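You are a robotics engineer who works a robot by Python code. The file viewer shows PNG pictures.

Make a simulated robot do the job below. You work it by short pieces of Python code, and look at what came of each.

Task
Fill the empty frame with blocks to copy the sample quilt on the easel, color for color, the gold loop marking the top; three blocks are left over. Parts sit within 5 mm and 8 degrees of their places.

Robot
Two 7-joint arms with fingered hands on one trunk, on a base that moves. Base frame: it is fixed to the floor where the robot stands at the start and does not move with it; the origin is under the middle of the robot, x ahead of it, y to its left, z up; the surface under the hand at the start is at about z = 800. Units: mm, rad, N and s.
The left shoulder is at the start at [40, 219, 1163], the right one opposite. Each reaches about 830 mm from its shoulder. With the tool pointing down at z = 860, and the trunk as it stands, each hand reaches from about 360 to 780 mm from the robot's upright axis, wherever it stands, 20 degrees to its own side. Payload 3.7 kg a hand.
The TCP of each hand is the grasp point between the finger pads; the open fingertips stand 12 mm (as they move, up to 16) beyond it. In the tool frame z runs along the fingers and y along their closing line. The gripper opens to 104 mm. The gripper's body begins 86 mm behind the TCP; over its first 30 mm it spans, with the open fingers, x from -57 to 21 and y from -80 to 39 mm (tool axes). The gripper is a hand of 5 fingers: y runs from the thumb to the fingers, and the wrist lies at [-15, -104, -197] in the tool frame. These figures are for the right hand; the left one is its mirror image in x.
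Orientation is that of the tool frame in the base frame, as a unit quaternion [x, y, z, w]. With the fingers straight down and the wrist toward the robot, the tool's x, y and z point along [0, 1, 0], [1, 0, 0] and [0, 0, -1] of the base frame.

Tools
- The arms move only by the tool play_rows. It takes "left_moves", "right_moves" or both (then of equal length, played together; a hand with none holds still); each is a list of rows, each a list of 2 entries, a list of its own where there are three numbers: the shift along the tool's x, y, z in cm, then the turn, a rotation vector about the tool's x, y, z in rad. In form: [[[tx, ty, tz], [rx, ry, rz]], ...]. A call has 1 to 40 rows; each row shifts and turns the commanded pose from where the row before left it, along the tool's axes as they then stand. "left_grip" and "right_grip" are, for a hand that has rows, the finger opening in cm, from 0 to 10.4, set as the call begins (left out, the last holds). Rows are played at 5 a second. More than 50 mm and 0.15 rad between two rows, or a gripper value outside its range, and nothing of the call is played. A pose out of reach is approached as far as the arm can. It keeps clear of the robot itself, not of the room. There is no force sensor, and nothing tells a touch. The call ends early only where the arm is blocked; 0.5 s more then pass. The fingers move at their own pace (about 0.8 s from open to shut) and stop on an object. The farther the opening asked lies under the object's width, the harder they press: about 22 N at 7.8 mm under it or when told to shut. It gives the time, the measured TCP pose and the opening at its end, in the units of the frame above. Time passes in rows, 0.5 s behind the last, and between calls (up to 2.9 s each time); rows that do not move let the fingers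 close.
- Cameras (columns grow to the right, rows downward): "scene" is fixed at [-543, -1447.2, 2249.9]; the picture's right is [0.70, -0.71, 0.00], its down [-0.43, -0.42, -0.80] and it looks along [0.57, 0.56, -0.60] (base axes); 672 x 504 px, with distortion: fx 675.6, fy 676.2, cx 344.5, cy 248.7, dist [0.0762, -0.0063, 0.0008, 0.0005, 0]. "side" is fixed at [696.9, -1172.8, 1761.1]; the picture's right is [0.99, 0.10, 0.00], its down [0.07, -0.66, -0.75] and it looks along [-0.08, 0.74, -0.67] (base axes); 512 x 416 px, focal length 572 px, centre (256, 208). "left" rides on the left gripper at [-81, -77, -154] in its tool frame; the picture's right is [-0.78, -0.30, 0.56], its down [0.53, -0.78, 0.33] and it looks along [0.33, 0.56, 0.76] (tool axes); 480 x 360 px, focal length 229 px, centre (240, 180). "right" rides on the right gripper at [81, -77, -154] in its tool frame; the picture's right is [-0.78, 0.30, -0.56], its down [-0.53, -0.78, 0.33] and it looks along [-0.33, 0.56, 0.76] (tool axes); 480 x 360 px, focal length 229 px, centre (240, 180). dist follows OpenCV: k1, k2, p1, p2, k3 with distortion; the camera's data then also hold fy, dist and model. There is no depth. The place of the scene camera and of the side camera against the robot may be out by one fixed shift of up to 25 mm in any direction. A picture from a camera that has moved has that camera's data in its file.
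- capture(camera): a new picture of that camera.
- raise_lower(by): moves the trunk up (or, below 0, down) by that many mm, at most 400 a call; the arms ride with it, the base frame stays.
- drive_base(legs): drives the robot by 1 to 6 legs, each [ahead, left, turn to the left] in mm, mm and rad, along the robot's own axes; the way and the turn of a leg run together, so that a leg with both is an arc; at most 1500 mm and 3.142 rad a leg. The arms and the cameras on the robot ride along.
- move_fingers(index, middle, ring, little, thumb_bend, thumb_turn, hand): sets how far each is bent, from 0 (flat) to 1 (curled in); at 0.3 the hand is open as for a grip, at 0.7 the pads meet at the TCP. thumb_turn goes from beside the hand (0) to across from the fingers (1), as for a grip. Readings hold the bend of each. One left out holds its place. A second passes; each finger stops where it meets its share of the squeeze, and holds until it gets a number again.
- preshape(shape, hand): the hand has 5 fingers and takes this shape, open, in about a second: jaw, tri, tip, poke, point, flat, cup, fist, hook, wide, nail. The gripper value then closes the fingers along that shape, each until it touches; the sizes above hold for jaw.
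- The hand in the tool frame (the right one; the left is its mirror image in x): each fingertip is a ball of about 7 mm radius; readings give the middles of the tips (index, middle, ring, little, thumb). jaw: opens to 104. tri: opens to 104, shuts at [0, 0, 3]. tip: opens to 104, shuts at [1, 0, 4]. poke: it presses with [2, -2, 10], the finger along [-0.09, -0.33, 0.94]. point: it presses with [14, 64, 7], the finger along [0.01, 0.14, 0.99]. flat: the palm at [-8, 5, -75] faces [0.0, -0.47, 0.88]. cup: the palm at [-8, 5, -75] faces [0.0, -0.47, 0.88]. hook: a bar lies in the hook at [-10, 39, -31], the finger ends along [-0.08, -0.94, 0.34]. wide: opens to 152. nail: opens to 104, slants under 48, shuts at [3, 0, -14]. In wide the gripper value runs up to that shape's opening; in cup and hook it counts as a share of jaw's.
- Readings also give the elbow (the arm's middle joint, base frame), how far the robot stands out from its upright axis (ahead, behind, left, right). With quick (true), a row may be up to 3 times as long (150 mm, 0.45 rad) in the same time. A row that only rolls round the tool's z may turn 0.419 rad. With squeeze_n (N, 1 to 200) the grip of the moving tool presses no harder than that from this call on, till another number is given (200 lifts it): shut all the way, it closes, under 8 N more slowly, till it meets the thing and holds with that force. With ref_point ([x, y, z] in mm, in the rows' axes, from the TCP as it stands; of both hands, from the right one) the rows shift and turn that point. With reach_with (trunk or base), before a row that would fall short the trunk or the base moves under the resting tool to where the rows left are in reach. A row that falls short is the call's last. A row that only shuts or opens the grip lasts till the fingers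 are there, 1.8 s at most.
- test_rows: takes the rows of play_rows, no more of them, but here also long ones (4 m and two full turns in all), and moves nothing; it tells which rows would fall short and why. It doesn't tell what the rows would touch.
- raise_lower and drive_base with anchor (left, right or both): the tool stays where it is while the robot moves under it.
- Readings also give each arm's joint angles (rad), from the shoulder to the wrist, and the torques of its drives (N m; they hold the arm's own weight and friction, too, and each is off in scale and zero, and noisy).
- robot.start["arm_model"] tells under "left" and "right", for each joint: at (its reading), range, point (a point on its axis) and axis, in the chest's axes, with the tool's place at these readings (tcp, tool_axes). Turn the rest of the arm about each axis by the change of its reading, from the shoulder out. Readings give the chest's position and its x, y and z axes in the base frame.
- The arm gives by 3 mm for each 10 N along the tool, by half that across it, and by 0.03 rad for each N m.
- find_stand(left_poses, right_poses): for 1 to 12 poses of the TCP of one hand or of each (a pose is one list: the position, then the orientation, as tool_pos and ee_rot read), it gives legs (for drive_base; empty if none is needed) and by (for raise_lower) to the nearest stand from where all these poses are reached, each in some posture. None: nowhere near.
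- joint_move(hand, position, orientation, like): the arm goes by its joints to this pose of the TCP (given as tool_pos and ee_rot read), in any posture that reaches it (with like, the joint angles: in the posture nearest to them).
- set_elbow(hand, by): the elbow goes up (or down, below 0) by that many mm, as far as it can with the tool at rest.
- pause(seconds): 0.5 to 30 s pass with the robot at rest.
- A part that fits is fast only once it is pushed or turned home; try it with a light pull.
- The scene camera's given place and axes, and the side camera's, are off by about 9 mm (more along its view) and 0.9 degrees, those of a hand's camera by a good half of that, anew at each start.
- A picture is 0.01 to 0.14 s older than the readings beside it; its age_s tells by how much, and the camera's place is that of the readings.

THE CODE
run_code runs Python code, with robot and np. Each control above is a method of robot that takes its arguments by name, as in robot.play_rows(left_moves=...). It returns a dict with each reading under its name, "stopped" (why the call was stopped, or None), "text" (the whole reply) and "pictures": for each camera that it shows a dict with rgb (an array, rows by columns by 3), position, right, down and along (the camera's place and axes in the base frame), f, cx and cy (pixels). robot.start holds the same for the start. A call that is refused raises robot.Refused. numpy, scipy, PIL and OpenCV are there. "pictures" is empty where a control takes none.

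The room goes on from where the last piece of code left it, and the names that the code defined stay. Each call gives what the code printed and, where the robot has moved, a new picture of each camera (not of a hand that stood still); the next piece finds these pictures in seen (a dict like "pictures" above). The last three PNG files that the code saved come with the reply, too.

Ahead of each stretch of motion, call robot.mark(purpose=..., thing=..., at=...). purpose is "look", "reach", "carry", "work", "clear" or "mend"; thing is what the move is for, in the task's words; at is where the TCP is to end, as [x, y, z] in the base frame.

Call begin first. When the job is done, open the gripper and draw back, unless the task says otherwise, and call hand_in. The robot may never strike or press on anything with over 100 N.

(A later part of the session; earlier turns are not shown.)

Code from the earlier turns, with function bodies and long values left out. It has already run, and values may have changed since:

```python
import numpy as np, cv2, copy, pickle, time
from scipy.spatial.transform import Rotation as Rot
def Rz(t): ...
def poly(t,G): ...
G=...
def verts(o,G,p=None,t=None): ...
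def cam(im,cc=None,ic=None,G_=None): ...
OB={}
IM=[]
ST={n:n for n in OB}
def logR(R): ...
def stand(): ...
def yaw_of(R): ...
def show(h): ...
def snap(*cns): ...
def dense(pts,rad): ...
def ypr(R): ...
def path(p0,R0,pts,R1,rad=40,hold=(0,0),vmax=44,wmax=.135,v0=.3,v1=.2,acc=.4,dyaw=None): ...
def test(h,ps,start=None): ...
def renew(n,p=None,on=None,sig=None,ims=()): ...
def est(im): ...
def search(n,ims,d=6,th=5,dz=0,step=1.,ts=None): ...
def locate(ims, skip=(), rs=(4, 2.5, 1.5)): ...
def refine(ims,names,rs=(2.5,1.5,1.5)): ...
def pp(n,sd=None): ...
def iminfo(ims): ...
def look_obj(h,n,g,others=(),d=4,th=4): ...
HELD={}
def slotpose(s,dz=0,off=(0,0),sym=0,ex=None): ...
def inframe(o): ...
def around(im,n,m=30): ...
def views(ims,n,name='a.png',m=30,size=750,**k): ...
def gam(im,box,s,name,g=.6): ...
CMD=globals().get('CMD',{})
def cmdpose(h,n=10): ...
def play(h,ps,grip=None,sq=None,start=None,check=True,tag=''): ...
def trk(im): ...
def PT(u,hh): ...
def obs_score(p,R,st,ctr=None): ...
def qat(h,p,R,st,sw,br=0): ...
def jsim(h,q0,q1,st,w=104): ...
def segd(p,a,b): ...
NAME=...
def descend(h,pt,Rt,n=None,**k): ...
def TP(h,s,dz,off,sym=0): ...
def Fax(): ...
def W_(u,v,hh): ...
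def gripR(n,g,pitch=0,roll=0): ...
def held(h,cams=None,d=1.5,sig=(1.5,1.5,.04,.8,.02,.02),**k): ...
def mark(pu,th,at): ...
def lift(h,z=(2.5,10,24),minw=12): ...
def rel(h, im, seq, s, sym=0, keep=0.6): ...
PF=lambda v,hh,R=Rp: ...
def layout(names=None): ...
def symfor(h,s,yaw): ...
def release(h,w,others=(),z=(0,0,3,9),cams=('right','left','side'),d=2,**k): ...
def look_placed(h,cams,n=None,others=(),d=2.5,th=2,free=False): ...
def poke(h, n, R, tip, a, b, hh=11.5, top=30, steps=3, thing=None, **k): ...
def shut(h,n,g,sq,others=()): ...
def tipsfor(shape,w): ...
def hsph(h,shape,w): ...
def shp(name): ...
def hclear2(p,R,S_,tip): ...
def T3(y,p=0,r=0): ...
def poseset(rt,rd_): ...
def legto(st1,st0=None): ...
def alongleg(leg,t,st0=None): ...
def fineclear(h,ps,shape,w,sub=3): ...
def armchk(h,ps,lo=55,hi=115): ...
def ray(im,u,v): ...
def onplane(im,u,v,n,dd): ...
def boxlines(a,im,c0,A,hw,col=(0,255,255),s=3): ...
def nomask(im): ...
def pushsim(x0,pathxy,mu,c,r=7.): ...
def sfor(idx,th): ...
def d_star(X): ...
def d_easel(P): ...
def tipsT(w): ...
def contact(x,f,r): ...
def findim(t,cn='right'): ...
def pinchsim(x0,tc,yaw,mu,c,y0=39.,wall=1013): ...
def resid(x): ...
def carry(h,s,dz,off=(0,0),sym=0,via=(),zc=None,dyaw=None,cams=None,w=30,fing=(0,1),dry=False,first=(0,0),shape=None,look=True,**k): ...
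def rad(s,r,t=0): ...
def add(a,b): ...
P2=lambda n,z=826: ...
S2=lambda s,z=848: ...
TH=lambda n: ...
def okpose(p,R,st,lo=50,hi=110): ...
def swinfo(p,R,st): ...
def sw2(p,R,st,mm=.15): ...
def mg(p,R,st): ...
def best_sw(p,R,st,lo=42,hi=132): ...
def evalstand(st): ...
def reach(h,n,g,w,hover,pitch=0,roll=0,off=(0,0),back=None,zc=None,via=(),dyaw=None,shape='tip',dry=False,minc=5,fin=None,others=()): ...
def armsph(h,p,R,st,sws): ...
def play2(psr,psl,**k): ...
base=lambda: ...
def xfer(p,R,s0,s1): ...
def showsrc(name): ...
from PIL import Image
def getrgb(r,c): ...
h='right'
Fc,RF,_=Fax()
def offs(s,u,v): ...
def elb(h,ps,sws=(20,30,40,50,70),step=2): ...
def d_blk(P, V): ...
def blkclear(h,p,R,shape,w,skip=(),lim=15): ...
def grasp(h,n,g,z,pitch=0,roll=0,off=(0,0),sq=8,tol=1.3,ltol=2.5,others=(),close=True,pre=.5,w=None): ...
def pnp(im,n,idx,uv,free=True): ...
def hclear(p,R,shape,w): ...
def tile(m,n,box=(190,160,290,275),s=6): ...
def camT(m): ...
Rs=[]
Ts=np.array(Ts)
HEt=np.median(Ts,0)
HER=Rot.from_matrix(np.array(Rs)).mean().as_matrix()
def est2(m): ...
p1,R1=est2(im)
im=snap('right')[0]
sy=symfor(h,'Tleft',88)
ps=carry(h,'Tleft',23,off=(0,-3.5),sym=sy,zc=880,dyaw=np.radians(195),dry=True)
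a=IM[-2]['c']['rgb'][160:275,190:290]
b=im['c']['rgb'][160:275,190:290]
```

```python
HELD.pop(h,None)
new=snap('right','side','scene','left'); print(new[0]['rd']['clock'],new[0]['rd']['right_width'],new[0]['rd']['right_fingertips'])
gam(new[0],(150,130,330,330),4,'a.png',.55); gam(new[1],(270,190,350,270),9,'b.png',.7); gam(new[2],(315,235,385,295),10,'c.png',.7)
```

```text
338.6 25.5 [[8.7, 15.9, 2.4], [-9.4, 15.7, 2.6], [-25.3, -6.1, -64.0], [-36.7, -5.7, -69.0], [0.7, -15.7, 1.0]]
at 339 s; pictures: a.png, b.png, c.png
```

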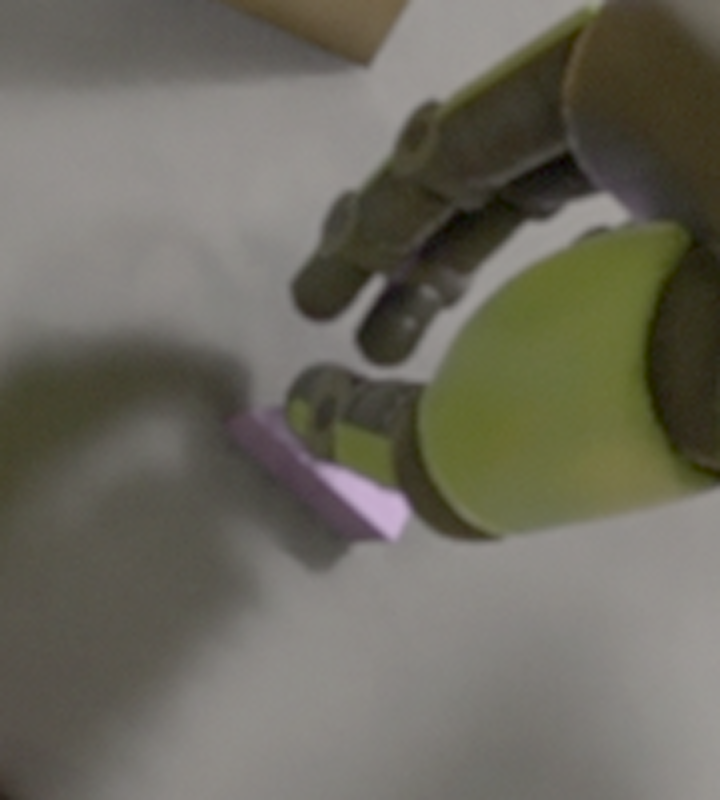

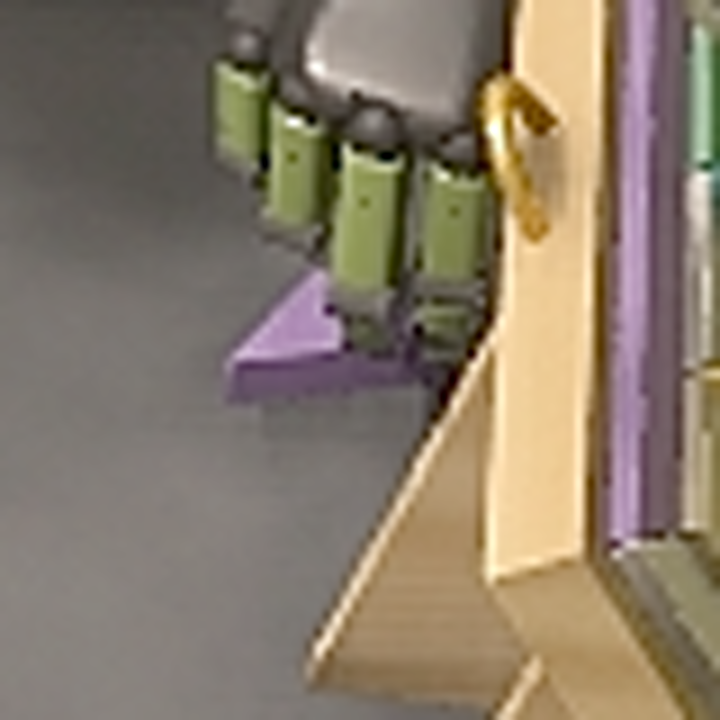

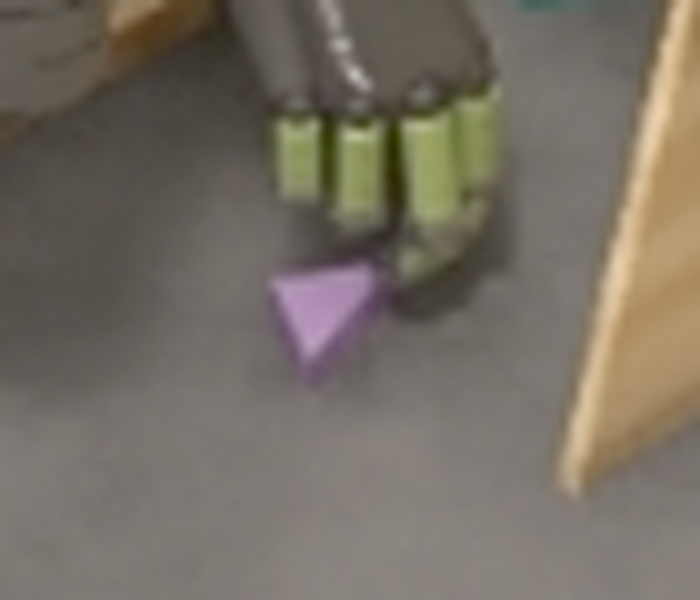

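```python
mark('mend',NAME['Tp'],CMD[h][0]); play(h,[CMD[h],CMD[h]],grip=44); show(h)
new=snap('right','side','scene','left')
gam(new[0],(150,150,350,360),4,'a.png',.55); gam(new[1],(250,180,350,270),9,'b.png',.7); gam(new[2],(305,225,385,295),10,'c.png',.7)
```

```text
right t 340.7 tcp [ 744.2 -201.3  847.5] yaw -106.5 z-axis [-0.016, -0.012, -1.0] w 40.6 q [ 0.44  1.4  -0.62  1.42  1.04 -1.9   2.45] elbow [515.9, -246.6, 1106.4] sw 92 chest [124.6, 117.9, 1157.3]
at 341 s; pictures: scene, right, side, a.png, b.png, c.png
```

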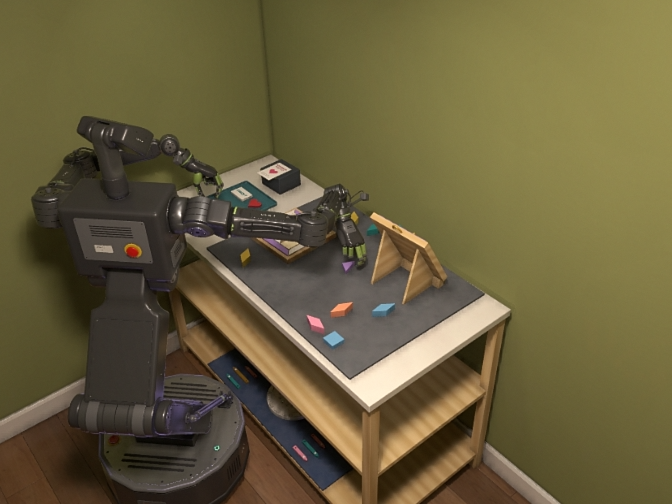

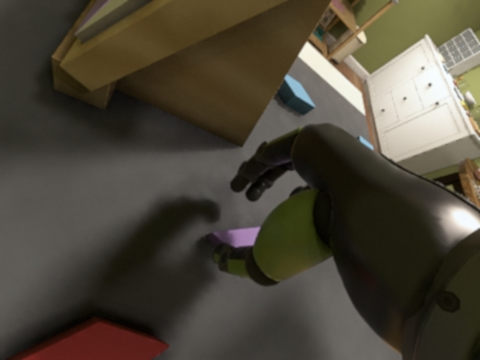

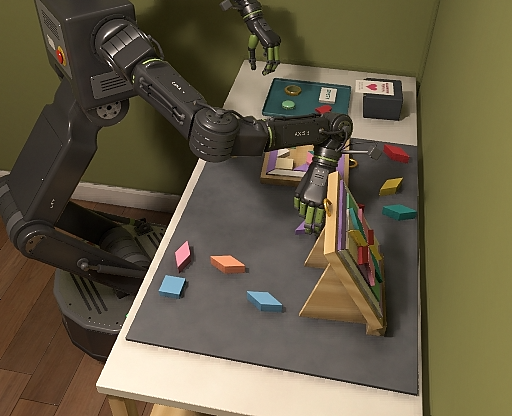

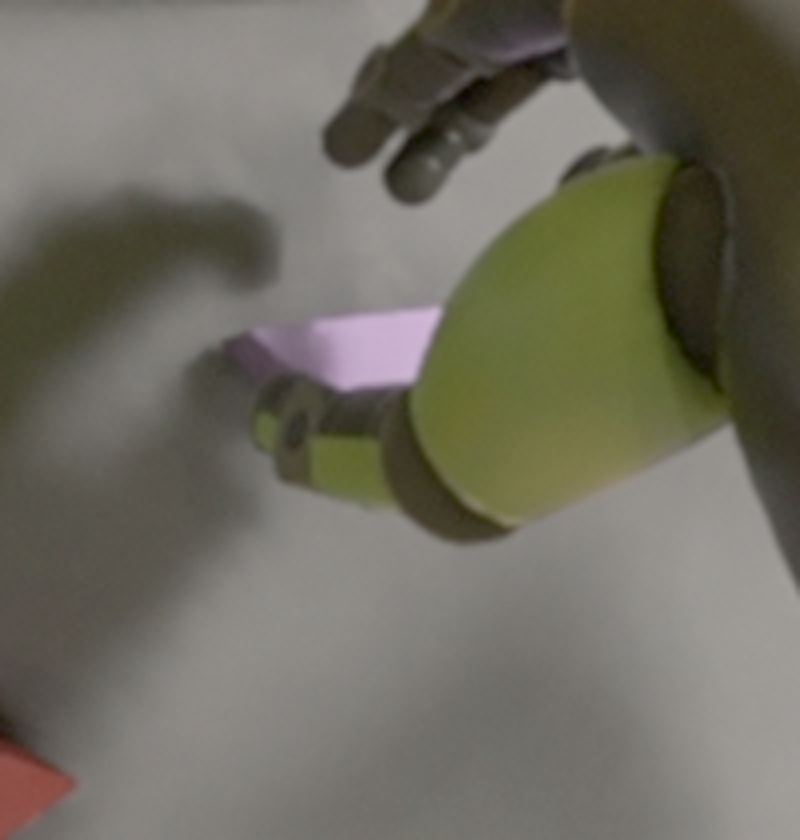

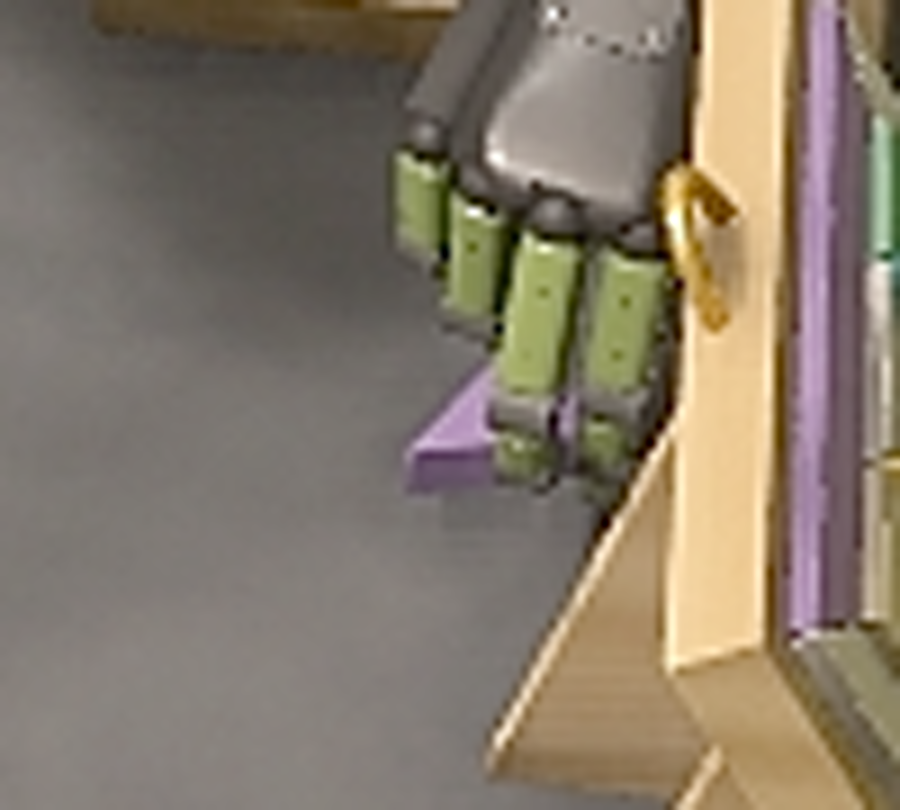

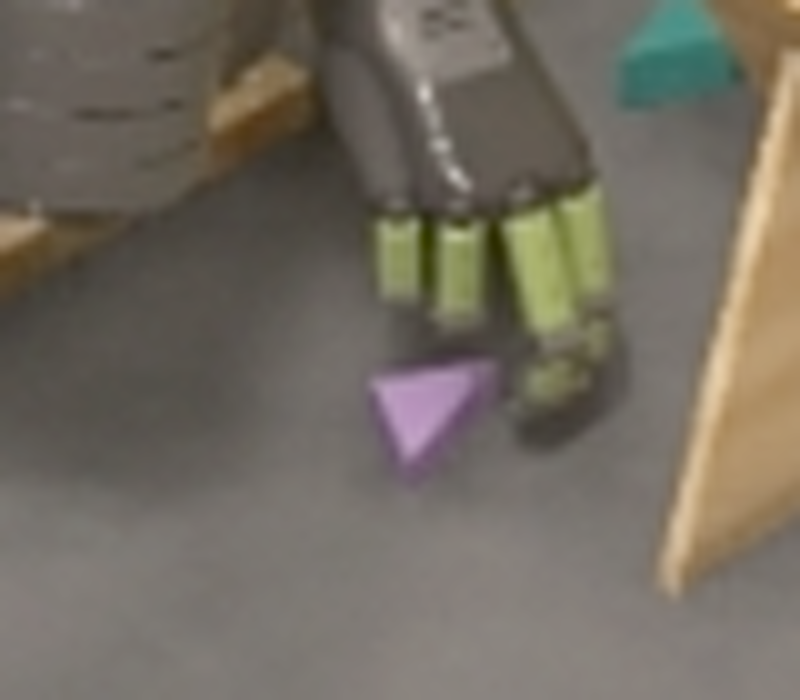

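```python
im_s=new[2]; uv=(np.array([(497,362),(372,380),(408,467)])+.5)/10-.5+[305,225]
o=OB[ST['Tp2']]; k=renew('Tp2',np.array([722,-190,.2,0,0,0.]),'mat',ims=new)
p_=pnp(im_s,'Tp2',[0,1,2],uv,False); OB[k]['p']=p_; OB[k]['p0']=p_.copy()
use=new[:3]; locate(use[:1],skip=('Tp2',)); search('Tp2',use,4,8); sd=refine(use,['Tp2']); iminfo(use); pp('Tp2',sd); views(use,'Tp2','v1.png',m=36,size=600)
o=OB[ST['Tp2']]['p']
for pit in (0,-10,10):
    row=[]
    for rol in (0,6,11,16):
        R_=gripR('Tp2',90,pit,rol); c_=np.r_[o[:2],G['zt']+15]
        Rp=T3(-91.7,pit,rol); pp_=W_(0,68,23)
        row.append((rol,hclear(c_,R_,'tri',44),np.round(best_sw(c_,R_,stand()),2).tolist()[1:],np.round(best_sw(pp_,Rp,stand()),2).tolist()[1:]))
    print(pit,row)
```

```text
[ 719.9  -191.07   15.38    0.      0.      0.  ] [ 0.15 -0.12 -0.08  0.4  -0.08 -0.27]
[('right', [0.25, 78.0], [0.2, -0.2, -0.4, 0.4, -0.3, 0.0]), ('side', [0.19, 217.0], [0.0, 0.0, 0.0, 0.0, 0.0, 0.0]), ('scene', [0.13, 85.0], [0.0, 0.0, 0.0, 0.0, 0.0, 0.0])]
Tp2 xy 721.56 -189.10 th 16.13 z -0.00 tilt 0.00 -0.00  sd [0.96, 0.52, 1.0, 0.0, 0.0, 0.0]
0 [(0, -51.4, [-1.0, 0.0, 0.0], [0.13, 0.0, 0.0]), (6, -34.5, [-1.0, 0.0, 0.0], [0.25, 108.0, 132.0]), (11, -19.6, [-1.0, 0.0, 0.0], [0.28, 114.0, 132.0]), (16, -4.1, [-1.0, 0.0, 0.0], [0.23, 120.0, 132.0])]
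-10 [(0, -36.5, [-1.0, 0.0, 0.0], [0.12, 0.0, 0.0]), (6, -29.8, [-1.0, 0.0, 0.0], [0.23, 96.0, 126.0]), (11, -12.3, [-1.0, 0.0, 0.0], [0.33, 96.0, 126.0]), (16, 5.4, [-1.0, 0.0, 0.0], [0.33, 102.0, 132.0])]
10 [(0, -53.7, [-1.0, 0.0, 0.0], [0.16, 120.0, 132.0]), (6, -38.9, [-1.0, 0.0, 0.0], [0.2, 126.0, 132.0]), (11, -24.8, [-1.0, 0.0, 0.0], [0.17, 132.0, 132.0]), (16, -11.2, [-1.0, 0.0, 0.0], [0.12, 0.0, 0.0])]
at 341 s; pictures: v1.png
```

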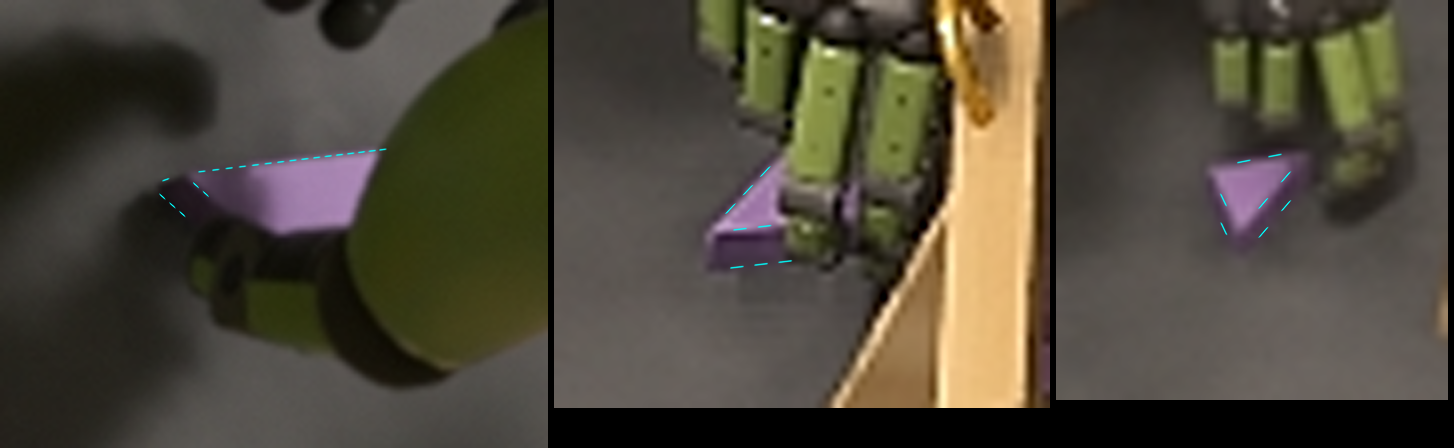

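```python
def pushsim(q0,Q,pts,c=25,mu=.6,r=7.5,ds=.1):
    # quasi-static push of polygon Q (local) by a ball along pts
    q=np.array(q0,float); P,u=dense([np.r_[p,0] for p in pts],15); s=np.arange(0,u[-1],ds); X=np.c_[np.interp(s,u,P[:,0]),np.interp(s,u,P[:,1])]; tr=[]
    for i in range(1,len(X)):
        A=np.array([[np.cos(q[2]),-np.sin(q[2])],[np.sin(q[2]),np.cos(q[2])]]); x=(X[i]-q[:2])@A; v=(X[i]-X[i-1])@A; best=None
        for j in range(len(Q)):
            a,b=Q[j],Q[(j+1)%len(Q)]; e=b-a; t=np.clip((x-a)@e/(e@e),0,1); y=a+t*e; d=np.linalg.norm(x-y)
            if best is None or d<best[0]: best=(d,y)
        d,y=best
        if d<r:
            n=(y-x)/d; t=np.array([-n[1],n[0]]); J=np.array([[1,0,-y[1]],[0,1,y[0]]]); L=np.diag([1,1,1/c**2]); M=J@L@J.T; vv=n*(r-d)+t*(v@t); f=np.linalg.solve(M,vv)
            if abs(f@t)>mu*(f@n): f=n+np.sign(f@t)*mu*t; f=f*(r-d)/(n@M@f)
            tw=L@J.T@f; q[:2]+=A@tw[:2]; q[2]+=tw[2]
        tr.append(q.copy())
    return np.array(tr)
o=OB[ST['Tp2']]['p']; Q_=poly(OB[ST['Tp2']]['t'],G); print(Q_, verts(OB[ST['Tp2']],G)[:3].round(1))
A2=Rz(o[2])[:2,:2]
def arc(a,dir0,L,turn,n=6):
    pts=[np.array(a,float)]
    for i in range(n):
        d=np.radians(dir0+turn*(i+.5)/n); pts.append(pts[-1]+L/n*np.array([np.cos(d),np.sin(d)]))
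    return pts
for frac in (.68,.75):
  cpt=Q_[1]+(Q_[0]-Q_[1])*frac; a=o[:2]+A2@(cpt+12*np.array([.707,.707]))
  for dir0,L,turn in ((241,70,-50),(235,85,-70),(235,100,-90),(230,110,-110),(241,120,-110)):
    pts=arc(a,dir0,L,turn); print(frac,dir0,L,turn,a.round(),pts[-1].round(),[ (pushsim(o[:3],Q_,pts,c,mu,ds=.2)[-1]*[1,1,57.3]).round().astype(int).tolist() for c in (16,22,29) for mu in (.45,.9)])
```

```text
[[ 31.99 -10.66]
 [  0.    21.33]
 [-31.99 -10.66]] [[ 755.2 -190.5  825.1]
 [ 715.6 -168.6  825.1]
 [ 693.8 -208.2  825.1]]
0.68 241 70 -50 [ 748. -173.] [ 693. -213.] [[674, -200, -68], [675, -200, -68], [670, -208, -36], [670, -208, -36], [668, -214, -15], [668, -214, -15]]
0.68 235 85 -70 [ 748. -173.] [ 673. -200.] [[650, -197, -36], [651, -194, -43], [652, -209, -12], [648, -204, -11], [659, -218, 2], [651, -210, 2]]
0.68 235 100 -90 [ 748. -173.] [ 659. -189.] [[641, -202, -11], [635, -190, -17], [654, -214, 4], [643, -204, 2], [663, -218, 8], [651, -211, 9]]
0.68 230 110 -110 [ 748. -173.] [ 654. -165.] [[673, -210, 13], [661, -202, 11], [677, -213, 13], [666, -206, 13], [680, -214, 14], [669, -208, 14]]
0.68 241 120 -110 [ 748. -173.] [ 646. -184.] [[624, -179, -46], [625, -174, -55], [635, -207, -9], [628, -198, -8], [652, -219, 1], [641, -210, 2]]
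0.75 241 70 -50 [ 751. -174.] [ 696. -214.] [[681, -197, -79], [681, -197, -80], [674, -203, -47], [674, -203, -47], [671, -210, -24], [671, -210, -24]]
0.75 235 85 -70 [ 751. -174.] [ 676. -202.] [[657, -189, -65], [659, -186, -72], [652, -199, -30], [652, -195, -33], [656, -212, -10], [650, -203, -10]]
0.75 235 100 -90 [ 751. -174.] [ 662. -190.] [[640, -182, -48], [644, -176, -66], [644, -204, -12], [637, -190, -20], [655, -215, 1], [643, -203, -2]]
0.75 230 110 -110 [ 751. -174.] [ 657. -166.] [[663, -205, 2], [647, -190, -5], [671, -210, 6], [657, -199, 3], [676, -213, 9], [664, -204, 7]]
0.75 241 120 -110 [ 751. -174.] [ 649. -185.] [[638, -166, -102], [642, -164, -116], [626, -186, -38], [625, -177, -38], [640, -211, -8], [631, -199, -10]]
at 341 s; pictures: none, as the robot has not moved
```

```python
res=[]
import itertools,time
t0=time.time()
for frac,dir0,L,turn in itertools.product((.76,.82),(245,255,265),(70,90),(-50,-70,-90)):
    cpt=Q_[1]+(Q_[0]-Q_[1])*frac; d0=np.array([np.cos(np.radians(dir0)),np.sin(np.radians(dir0))]); a=o[:2]+A2@(cpt+7.5*np.array([.707,.707]))
    pts=[a-6*d0]+arc(a,dir0,L,turn); out=np.array([pushsim(o[:3],Q_,pts,c,mu,ds=.4)[-1]*[1,1,57.3] for c in (16,29) for mu in (.45,.9)])
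    res.append((out[:,2].max(),frac,dir0,L,turn,pts[-1].round(),np.min(pts,0)[1].round(),out.round().astype(int).tolist()))
for r in sorted(res,key=lambda r:r[0])[:12]: print(r)
print(time.time()-t0)
```

```text
(np.float64(-66.22720058750136), 0.82, 265, 90, -70, array([ 697., -245.]), np.float64(-245.0), [[710, -199, -75], [710, -202, -84], [682, -223, -66], [681, -226, -68]])
(np.float64(-63.96302133051382), 0.82, 255, 90, -50, array([ 696., -247.]), np.float64(-247.0), [[707, -199, -74], [707, -202, -81], [680, -222, -64], [679, -227, -67]])
(np.float64(-62.77471624171106), 0.76, 265, 90, -70, array([ 695., -243.]), np.float64(-243.0), [[707, -200, -82], [706, -204, -91], [676, -227, -63], [676, -228, -63]])
(np.float64(-62.34887149632075), 0.82, 255, 90, -70, array([ 687., -234.]), np.float64(-234.0), [[700, -198, -100], [699, -201, -105], [669, -216, -62], [669, -217, -62]])
(np.float64(-61.723194029630996), 0.82, 265, 90, -90, array([ 689., -232.]), np.float64(-232.0), [[703, -198, -104], [702, -202, -110], [672, -214, -62], [672, -215, -62]])
(np.float64(-61.550692309942505), 0.82, 245, 90, -50, array([ 685., -236.]), np.float64(-236.0), [[697, -198, -95], [696, -200, -99], [667, -218, -62], [667, -218, -62]])
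(np.float64(-61.02211399481506), 0.76, 255, 90, -50, array([ 693., -245.]), np.float64(-245.0), [[703, -200, -80], [703, -203, -86], [675, -227, -61], [675, -230, -63]])
(np.float64(-59.587808591310186), 0.76, 265, 90, -50, array([ 706., -254.]), np.float64(-254.0), [[712, -199, -60], [712, -202, -66], [691, -223, -60], [689, -234, -64]])
(np.float64(-55.957969039996), 0.76, 255, 90, -70, array([ 685., -233.]), np.float64(-233.0), [[696, -199, -102], [694, -202, -107], [664, -219, -56], [664, -219, -56]])
(np.float64(-55.36617321139119), 0.76, 245, 90, -50, array([ 683., -235.]), np.float64(-235.0), [[692, -199, -97], [691, -202, -101], [662, -221, -55], [662, -221, -55]])
(np.float64(-55.29494632342677), 0.76, 265, 90, -90, array([ 687., -231.]), np.float64(-231.0), [[699, -199, -106], [697, -203, -113], [667, -217, -55], [667, -217, -55]])
(np.float64(-54.138791197437996), 0.82, 265, 90, -50, array([ 708., -256.]), np.float64(-256.0), [[714, -198, -54], [715, -200, -61], [695, -219, -60], [694, -230, -65]])
5.690606594085693
at 341 s; pictures: none, as the robot has not moved
```

```python
frac,dir0,L,turn=.82,255,90,-70
cpt=Q_[1]+(Q_[0]-Q_[1])*frac; d0=np.array([np.cos(np.radians(dir0)),np.sin(np.radians(dir0))]); a=o[:2]+A2@(cpt+7.5*np.array([.707,.707]))
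SP=[a-6*d0]+arc(a,dir0,L,turn); print(np.round(SP,1))
for w,pit in ((40,20),(30,25),(54,15)):
    th_=tipsfor('tri',w)[4]
    for rol in (0,10):
      row=[]
      for yaw in (-100,-80,-60,-40,-20,0,20):
        R_=T3(yaw,pit,rol); P_=[np.r_[s,G['zt']+10]-R_@th_ for s in SP]
        row.append((yaw,min(hclear(p,R_,'tri',w) for p in P_),round(float(min(best_sw(p,R_,stand())[1] for p in (P_[0],P_[-1]))),2)))
      print(w,pit,rol,row, ((tipsfor('tri',w)[:2]-th_)@R_.T)[:,2].round(1))
for q in ([700,-198,-100],[669,-216,-62],[685,-205,-80]):
    print(q,hclear(np.r_[q[:2],G['zt']+15],T3(q[2]+90,0,8),'tri',44),best_sw(np.r_[q[:2],G['zt']+15],T3(q[2]+90,0,8),stand()))
```

```text
[[ 753.3 -174.2]
 [ 751.7 -180. ]
 [ 746.4 -194. ]
 [ 738.3 -206.6]
 [ 727.9 -217.4]
 [ 715.5 -225.8]
 [ 701.6 -231.5]
 [ 686.9 -234.4]]
40 20 0 [(-100, 9.2, 0.2), (-80, 6.8, 0.26), (-60, 6.6, 0.43), (-40, 13.6, 0.7), (-20, 9.7, 0.64), (0, 11.2, 0.63), (20, 12.6, 0.63)] [17.5 17.5]
40 20 10 [(-100, 8.1, 0.18), (-80, 6.3, 0.28), (-60, 7.6, 0.37), (-40, 19.5, 0.58), (-20, 20.4, 0.68), (0, 25.4, 0.63), (20, 28.2, 0.63)] [15.6 18.8]
30 25 0 [(-100, 17.7, 0.13), (-80, 17.9, 0.24), (-60, 16.4, 0.33), (-40, 20.9, 0.61), (-20, 18.2, 0.62), (0, 14.4, 0.61), (20, 10.8, 0.62)] [17.7 17.7]
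30 25 10 [(-100, 14.1, 0.11), (-80, 16.8, 0.14), (-60, 18.6, 0.29), (-40, 26.4, 0.5), (-20, 24.6, 0.64), (0, 27.0, 0.61), (20, 26.3, 0.61)] [15.8 19. ]
54 15 0 [(-100, 1.1, 0.28), (-80, -5.4, 0.34), (-60, -6.0, 0.47), (-40, 4.4, 0.7), (-20, 4.2, 0.67), (0, 8.9, 0.65), (20, 13.2, 0.66)] [16.6 16.6]
54 15 10 [(-100, -1.9, 0.23), (-80, -6.3, 0.3), (-60, -2.3, 0.43), (-40, 10.0, 0.61), (-20, 13.2, 0.71), (0, 22.9, 0.66), (20, 30.8, 0.65)] [14.7 17.9]
[700, -198, -100] 52.7 (np.float64(365.8009577948542), np.float64(0.6680255459335527), np.float64(42.0), np.float64(132.0))
[669, -216, -62] 48.8 (np.float64(384.75114148808177), np.float64(0.6436739621273868), np.float64(42.0), np.float64(132.0))
[685, -205, -80] 50.8 (np.float64(368.56999952786447), np.float64(0.6648088902792029), np.float64(42.0), np.float64(132.0))
at 341 s; pictures: none, as the robot has not moved
```

```python
w_=50; th_=tipsfor('tri',w_)[4]; p0,R0=CMD[h]
Ra=T3(-4,17,10); Pa=lambda s,z,R: np.r_[s,G['zt']+z]-R@th_
s0=SP[0]-1.5*d0
ps=path(p0,R0,[p0+[8,22,10],Pa(s0,36,Ra),Pa(s0,11,Ra)],Ra,rad=[12,12],hold=(0,20),v0=.3,v1=.3,acc=.35)
ps+=[(Pa(s,10.5,T3(-4+2*i,17,10)),T3(-4+2*i,17,10)) for i,s in enumerate([SP[1]+.0*d0,(SP[1]+SP[2])/2]+SP[2:])]
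pe,Re=ps[-1]; ps+=[(pe+[2,-1.5,8],Re),(pe+[3,-2,22],Re)]
print(len(ps),fineclear(h,ps,'tri',w_)); armchk(h,ps,42,110); print(test(h,ps)[:200])
for p,R in ps[:18]: print(p.round(),np.degrees(ypr(R)).round(),blkclear(h,p,R,'tri',w_,lim=12))
```

```text
27 (array([ 24.4, 126.4]), array([26.67,  0.  ]))
[(487, 66), (481, 64), (470, 59), (459, 54), (448, 49), (436, 44), (426, 40), (415, 35), (406, 31), (397, 28), (390, 25), (384, 22), (381, 20), (381, 19), (384, 19), (391, 18), (396, 16), (397, 17), (398, 19), (399, 22), (399, 27), (397, 32), (393, 36), (388, 42), (381, 46), (380, 48), (376, 51)]
every row is in reach
right fingertips at the last pose, as now bent (base frame): [[745.0, -217.0, 858.0], [749.0, -233.0, 861.0], [699.0, -250.0, 909.0], [698.0, -261.0, 916.0], [692.0, -238.0, 843.
[ 744. -201.  850.] [-105.    1.    1.] {}
[ 745. -198.  852.] [-100.    2.    1.] {}
[ 747. -194.  854.] [-93.   3.   2.] {}
[ 748. -191.  855.] [-86.   4.   2.] {}
[ 750. -188.  857.] [-79.   5.   3.] {}
[ 752. -185.  858.] [-72.   6.   4.] {}
[ 754. -183.  858.] [-64.   8.   4.] {}
[ 756. -181.  859.] [-57.   9.   5.] {}
[ 759. -179.  859.] [-50.  10.   6.] {}
[ 762. -178.  859.] [-43.  11.   6.] {}
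[ 766. -178.  859.] [-36.  12.   7.] {}
[ 769. -177.  858.] [-29.  13.   8.] {}
[ 773. -176.  858.] [-22.  14.   8.] {}
[ 777. -175.  857.] [-14.  15.   9.] {}
[ 781. -174.  855.] [-7. 16. 10.] {}
[ 784. -173.  845.] [-4. 17. 10.] {'Tp2': 8.6}
[ 784. -173.  832.] [-4. 17. 10.] {'Tp2': 6.3}
[ 782. -180.  832.] [-4. 17. 10.] {'Tp2': -1.0}
at 341 s; pictures: scene, side
```

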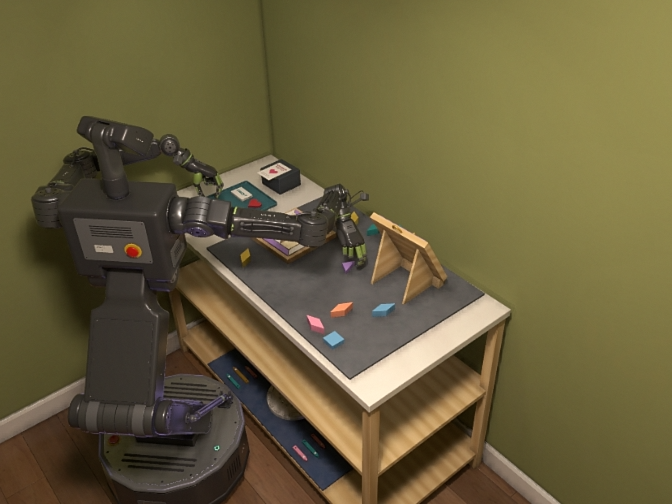

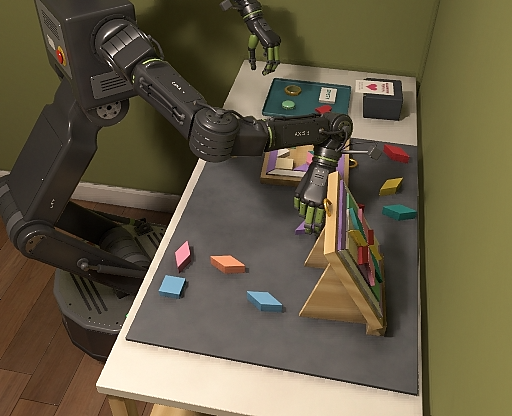

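```python
mark('mend',NAME['Tp'],ps[-1][0]); play(h,ps,grip=w_); show(h)
new=snap('right','side','scene')
gam(new[0],(130,130,370,360),4,'a.png',.55); gam(new[1],(250,190,350,280),9,'b.png',.7); gam(new[2],(305,235,385,305),10,'c.png',.7)
```

```text
right t 346.5 tcp [ 719.3 -230.4  853.6] yaw 13.1 z-axis [0.313, -0.113, -0.943] w 50.1 q [ 0.42  2.04 -1.53  1.95 -0.69 -0.55  2.58] elbow [431.8, -286.4, 1273.3] sw 152 chest [124.7, 118.1, 1158.0]
at 347 s; pictures: scene, right, side, a.png, b.png, c.png
```

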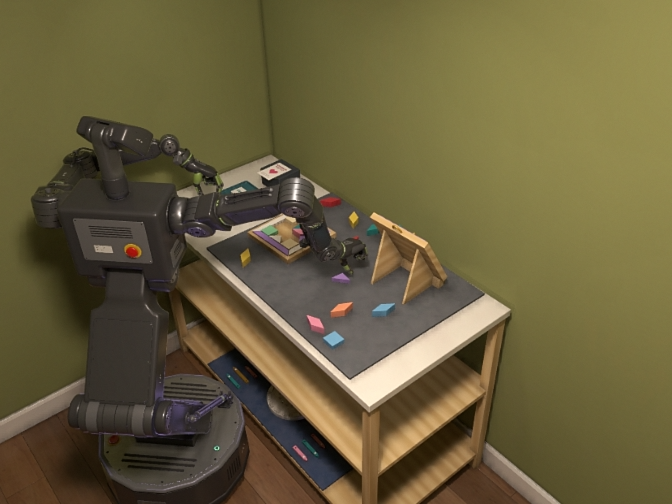

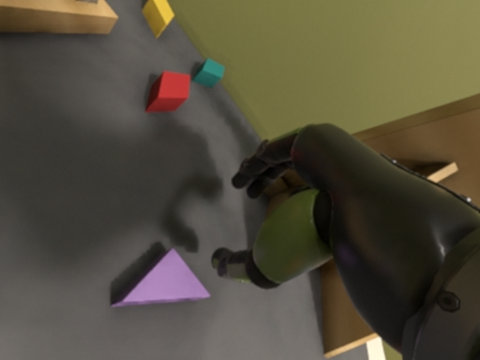

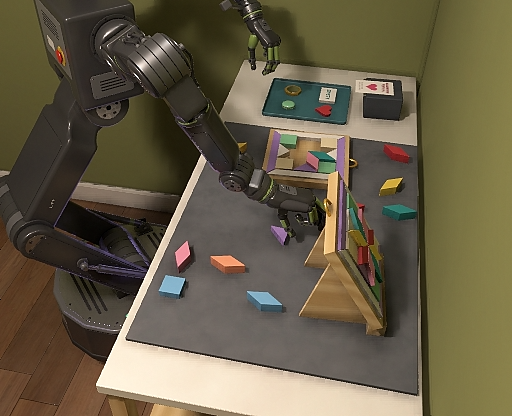

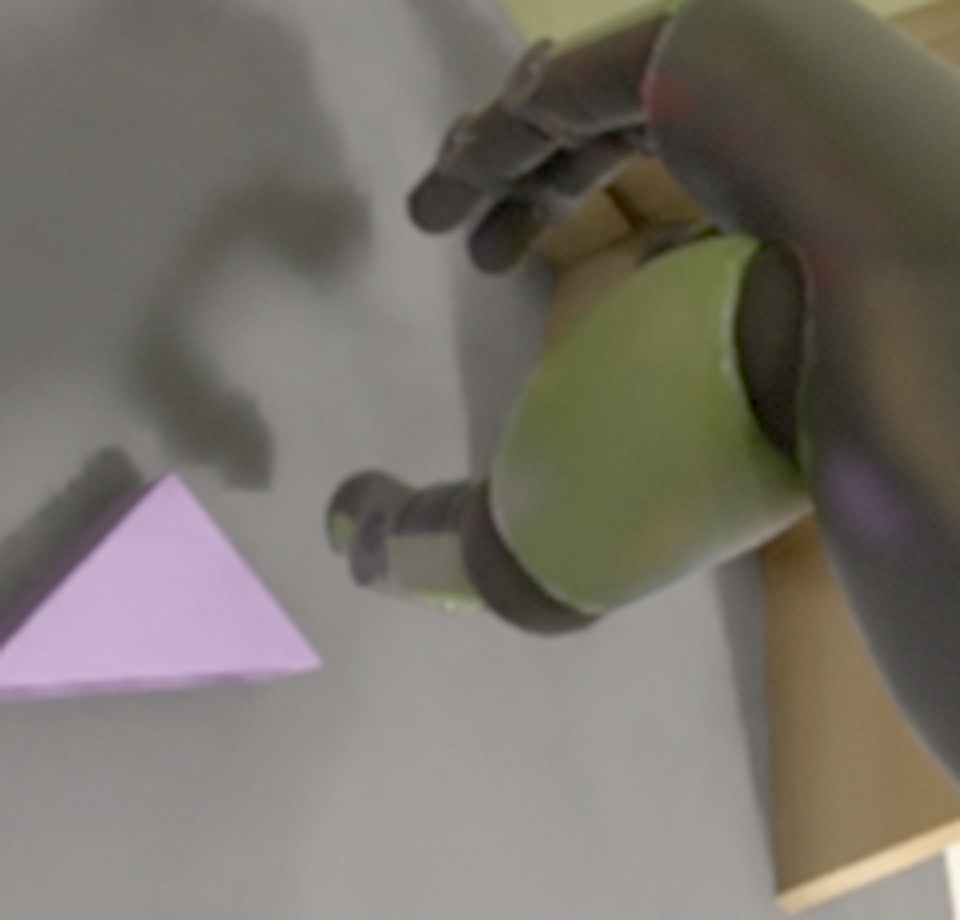

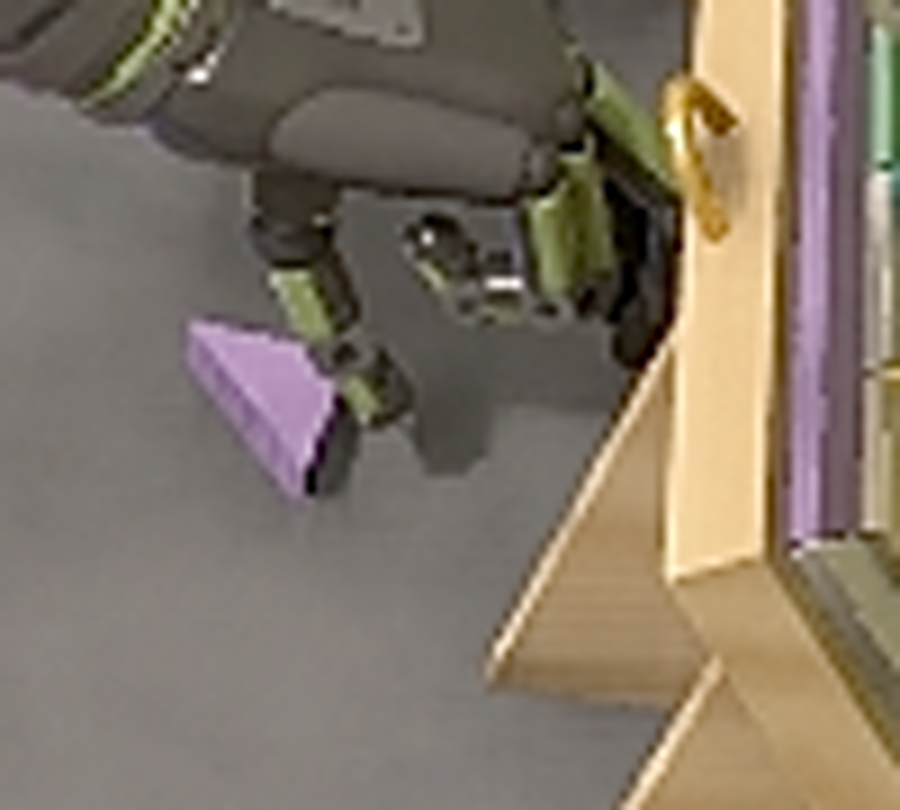

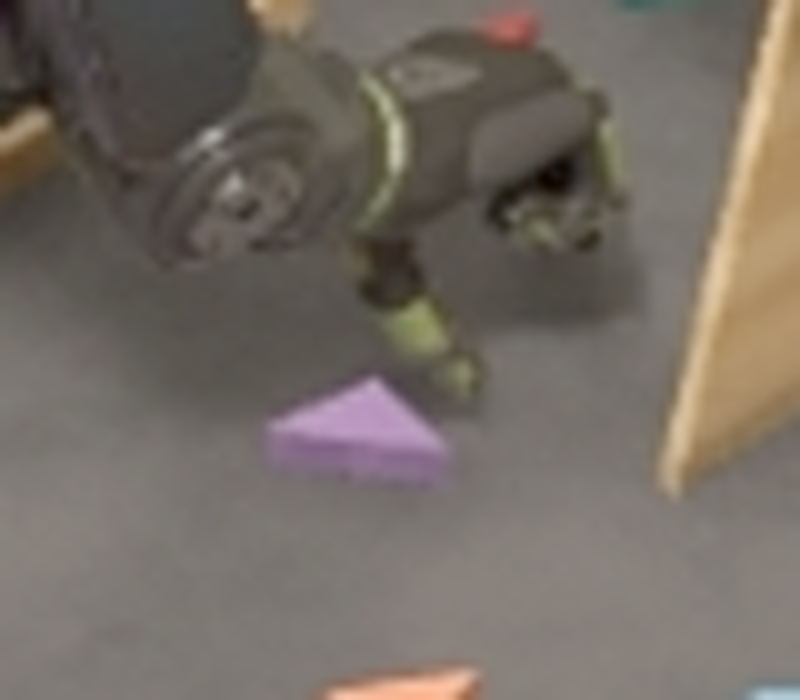

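```python
k=renew('Tp2',np.array([665,-215,-.95,0,0,0.]),'mat',ims=new)
uv=np.array([(210.5,295.5),(173,248),(112,305.5)]); p_=pnp(new[0],'Tp2',[0,1,2],uv,False); OB[k]['p']=p_; OB[k]['p0']=p_.copy()
locate(new[:1],skip=('Tp2',)); search('Tp2',new,2,4); sd=refine(new,['Tp2']); iminfo(new); pp('Tp2',sd); views(new,'Tp2','v1.png',m=36,size=600)
o=OB[ST['Tp2']]['p']
for pit,rol in ((0,8),(-5,8),(-5,5),(-8,10)):
    R_=gripR('Tp2',90,pit,rol); c_=np.r_[o[:2],G['zt']+15]; Rp=T3(-91.7,pit,rol); pp_=W_(0,68,23)
    chain=[(c_+[0,0,30],R_),(c_,R_),(c_+[0,0,50],R_),((c_+pp_)/2+[0,0,50],T3((yaw_of(R_)*57.3-91.7)/2,pit,rol)),(pp_+[0,0,30],Rp),(pp_,Rp),(W_(0,72,20),T3(-91.7,-12,rol))]
    print(pit,rol,hclear(c_,R_,'tri',44),np.round(best_sw(c_,R_,stand()),2),np.round(best_sw(pp_,Rp,stand()),2),test(h,chain)[:250])
```

```text
[ 658.5  -217.62  -55.87    0.      0.      0.  ] [-2.12  1.63 -3.68  0.06  3.45 -0.72]
[('right', [0.24, 200.0], [0.1, 0.4, 0.2, 0.3, -0.2, -0.5]), ('side', [0.2, 390.0], [0.0, 0.0, 0.0, 0.0, 0.0, 0.0]), ('scene', [0.15, 128.0], [0.0, 0.0, 0.0, 0.0, 0.0, 0.0])]
Tp2 xy 660.77 -218.68 th -56.38 z -0.00 tilt -0.00 -0.00  sd [0.49, 0.42, 0.3, 0.0, 0.0, 0.0]
0 8 51.0 [389.29   0.63  42.   132.  ] [536.02   0.28 108.   132.  ] every row is in reach
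right fingertips at the last pose, as now bent (base frame): [[720.0, 125.0, 833.0], [703.0, 126.0, 835.0], [696.0, 152.0, 903.0], [686.0, 152.0, 910.0], [715.0, 189.0, 849.0]]
-5 8 52.3 [390.38   0.57  42.   132.  ] [525.67   0.27 102.   132.  ] every row is in reach
right fingertips at the last pose, as now bent (base frame): [[720.0, 125.0, 833.0], [703.0, 126.0, 835.0], [696.0, 152.0, 903.0], [686.0, 152.0, 910.0], [715.0, 189.0, 849.0]]
-5 5 48.1 [399.9    0.57  42.   132.  ] [516.77   0.22 102.   126.  ] every row is in reach
right fingertips at the last pose, as now bent (base frame): [[721.0, 125.0, 833.0], [704.0, 126.0, 835.0], [693.0, 152.0, 902.0], [683.0, 152.0, 909.0], [715.0, 189.0, 849.0]]
-8 10 56.0 [385.66   0.58  42.   132.  ] [525.82   0.31 102.   126.  ] every row is in reach
right fingertips at the last pose, as now bent (base frame): [[720.0, 125.0, 833.0], [703.0, 126.0, 836.0], [698.0, 152.0, 903.0], [688.0, 152.0, 911.0], [715.0, 189.0, 849.0]]
at 347 s; pictures: scene, side, v1.png
```

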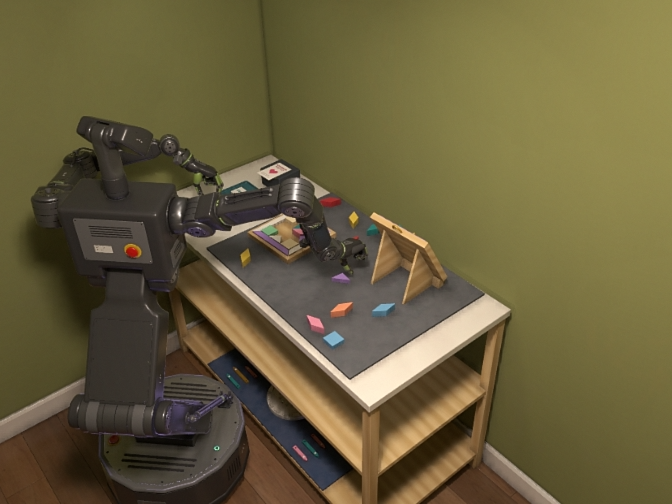

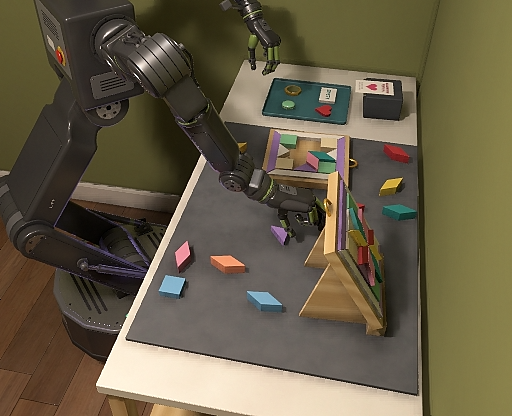

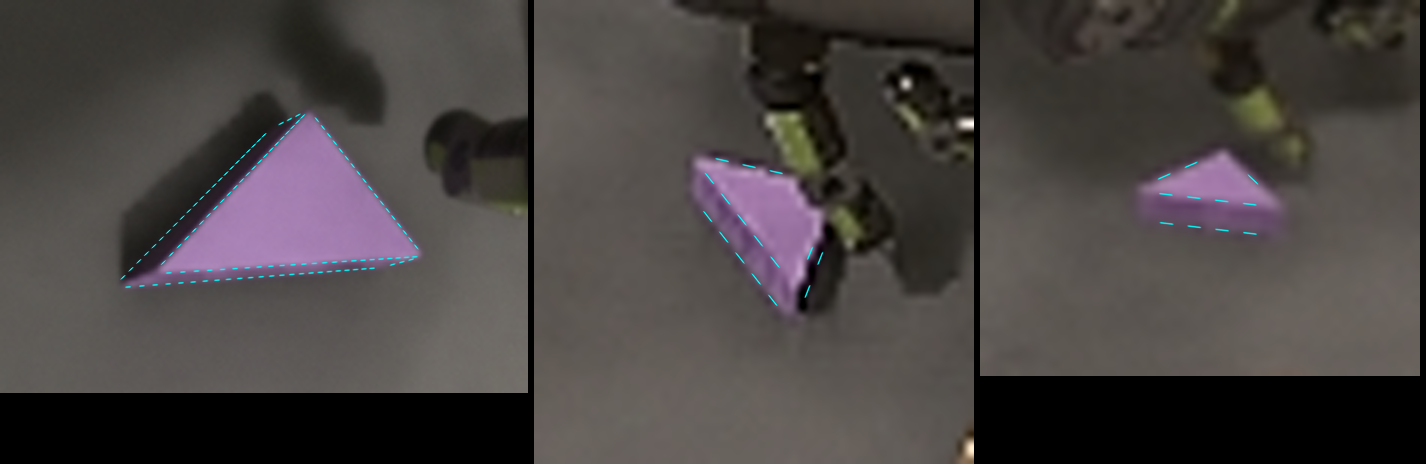

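```python
o=OB[ST['Tp2']]['p']; R_=gripR('Tp2',90,-3,8); c_=np.r_[o[:2],G['zt']]+Rz(o[2]+np.pi/2)@[1,0,0]; p0,R0=CMD[h]
ps=path(p0,R0,[np.r_[c_[:2],855],c_+[0,0,34]],R_,rad=[10],hold=(0,4),v0=.3,v1=.3); print(len(ps),fineclear(h,ps,'tri',46),[blkclear(h,p,R,'tri',46) for p,R in ps])
mark('mend',NAME['Tp'],c_+[0,0,15]); play(h,ps,grip=44); show(h); im=look_obj(h,'Tp2',90,d=2,th=2); trk(im)
im=grasp(h,'Tp2',90,15,pitch=-3,roll=8,off=(1,0),sq=6,ltol=2,pre=.7); views([im],'Tp2','v1.png',m=50,size=800)
```

```text
7 (array([ 24.9, 235.6]), array([0., 0.])) [{'Tp2': 14.1}, {'Tp2': 11.9}, {'Tp2': 14.0}, {}, {}, {}, {'Tp2': 9.8}]
right t 348.4 tcp [ 663.1 -218.2  842. ] yaw 33.2 z-axis [0.032, -0.142, -0.989] w 44.6 q [ 0.67  2.11 -1.6   1.92 -1.01  0.06  2.55] elbow [392.8, -306.4, 1274.3] sw 140 chest [123.6, 118.7, 1159.9]
[('right', [0.38, 166.0], [0.2, -0.8, -0.4, 0.0, 0.1, -1.3])]
Tp2 xy 660.83 -218.90 th -56.09 z -0.00 tilt 0.00 -0.00  sd [0.73, 0.86, 0.91, 0.0, 0.0, 0.0]
est [ 663.29 -219.    841.56] [33.56 -2.98  7.92] tips (along pinch, left, up) [[30.7, 6.0, 25.5], [30.1, -9.8, 28.6], [-27.1, -1.8, 30.6]]
  est [ 663.29 -219.    841.56] [33.56 -2.98  7.92] track err [ 1.68 -0.88 -1.8 ] [ 0.08  0.02 -0.06]
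[('right', [0.4, 165.0], [-0.2, -0.5, -0.8, -0.0, 0.3, -1.1])]
Tp2 xy 661.11 -218.58 th -56.29 z -0.00 tilt 0.00 -0.00  sd [0.75, 0.81, 0.73, 0.0, 0.0, 0.0]
est [ 660.49 -219.45  824.41] [34.09 -3.01  7.75] tips (along pinch, left, up) [[27.6, 7.5, 8.3], [27.3, -8.4, 11.4], [-30.1, -1.1, 13.4]]
  est [ 660.49 -219.45  824.41] [34.09 -3.01  7.75] track err [ 0.01 -1.72 -1.22] [0.2  0.15 0.17]
  force [-1.16 -0.24  2.76]
right t 351.0 tcp [ 660.6 -218.9  825.3] yaw 33.7 z-axis [0.032, -0.139, -0.99] w 24.1 q [ 0.7   2.07 -1.65  1.89 -1.01  0.04  2.52] elbow [402.8, -308.7, 1262.1] sw 142 chest [123.5, 118.7, 1159.9]
[[9.4, 18.0, 3.5], [-9.3, 18.1, 3.9], [-25.0, -7.0, -57.2], [-36.3, -7.7, -63.6], [0.6, -20.3, 2.7]]
[('right', [0.37, 145.0], [-0.2, -0.5, -0.8, 0.0, 0.3, -1.0])]
Tp2 xy 657.83 -219.36 th -53.48 z -0.00 tilt 0.00 -0.00  sd [0.77, 1.24, 1.72, 0.0, 0.0, 0.0]
est [ 660.37 -219.42  824.52] [34.1  -3.02  7.75] tips (along pinch, left, up) [[20.1, 6.4, 9.5], [19.4, -12.2, 11.6], [-18.4, -0.3, 13.5]]
  in hand [ 3.5  -1.29 14.91]
at 351 s; pictures: scene, right, side, v1.png
```

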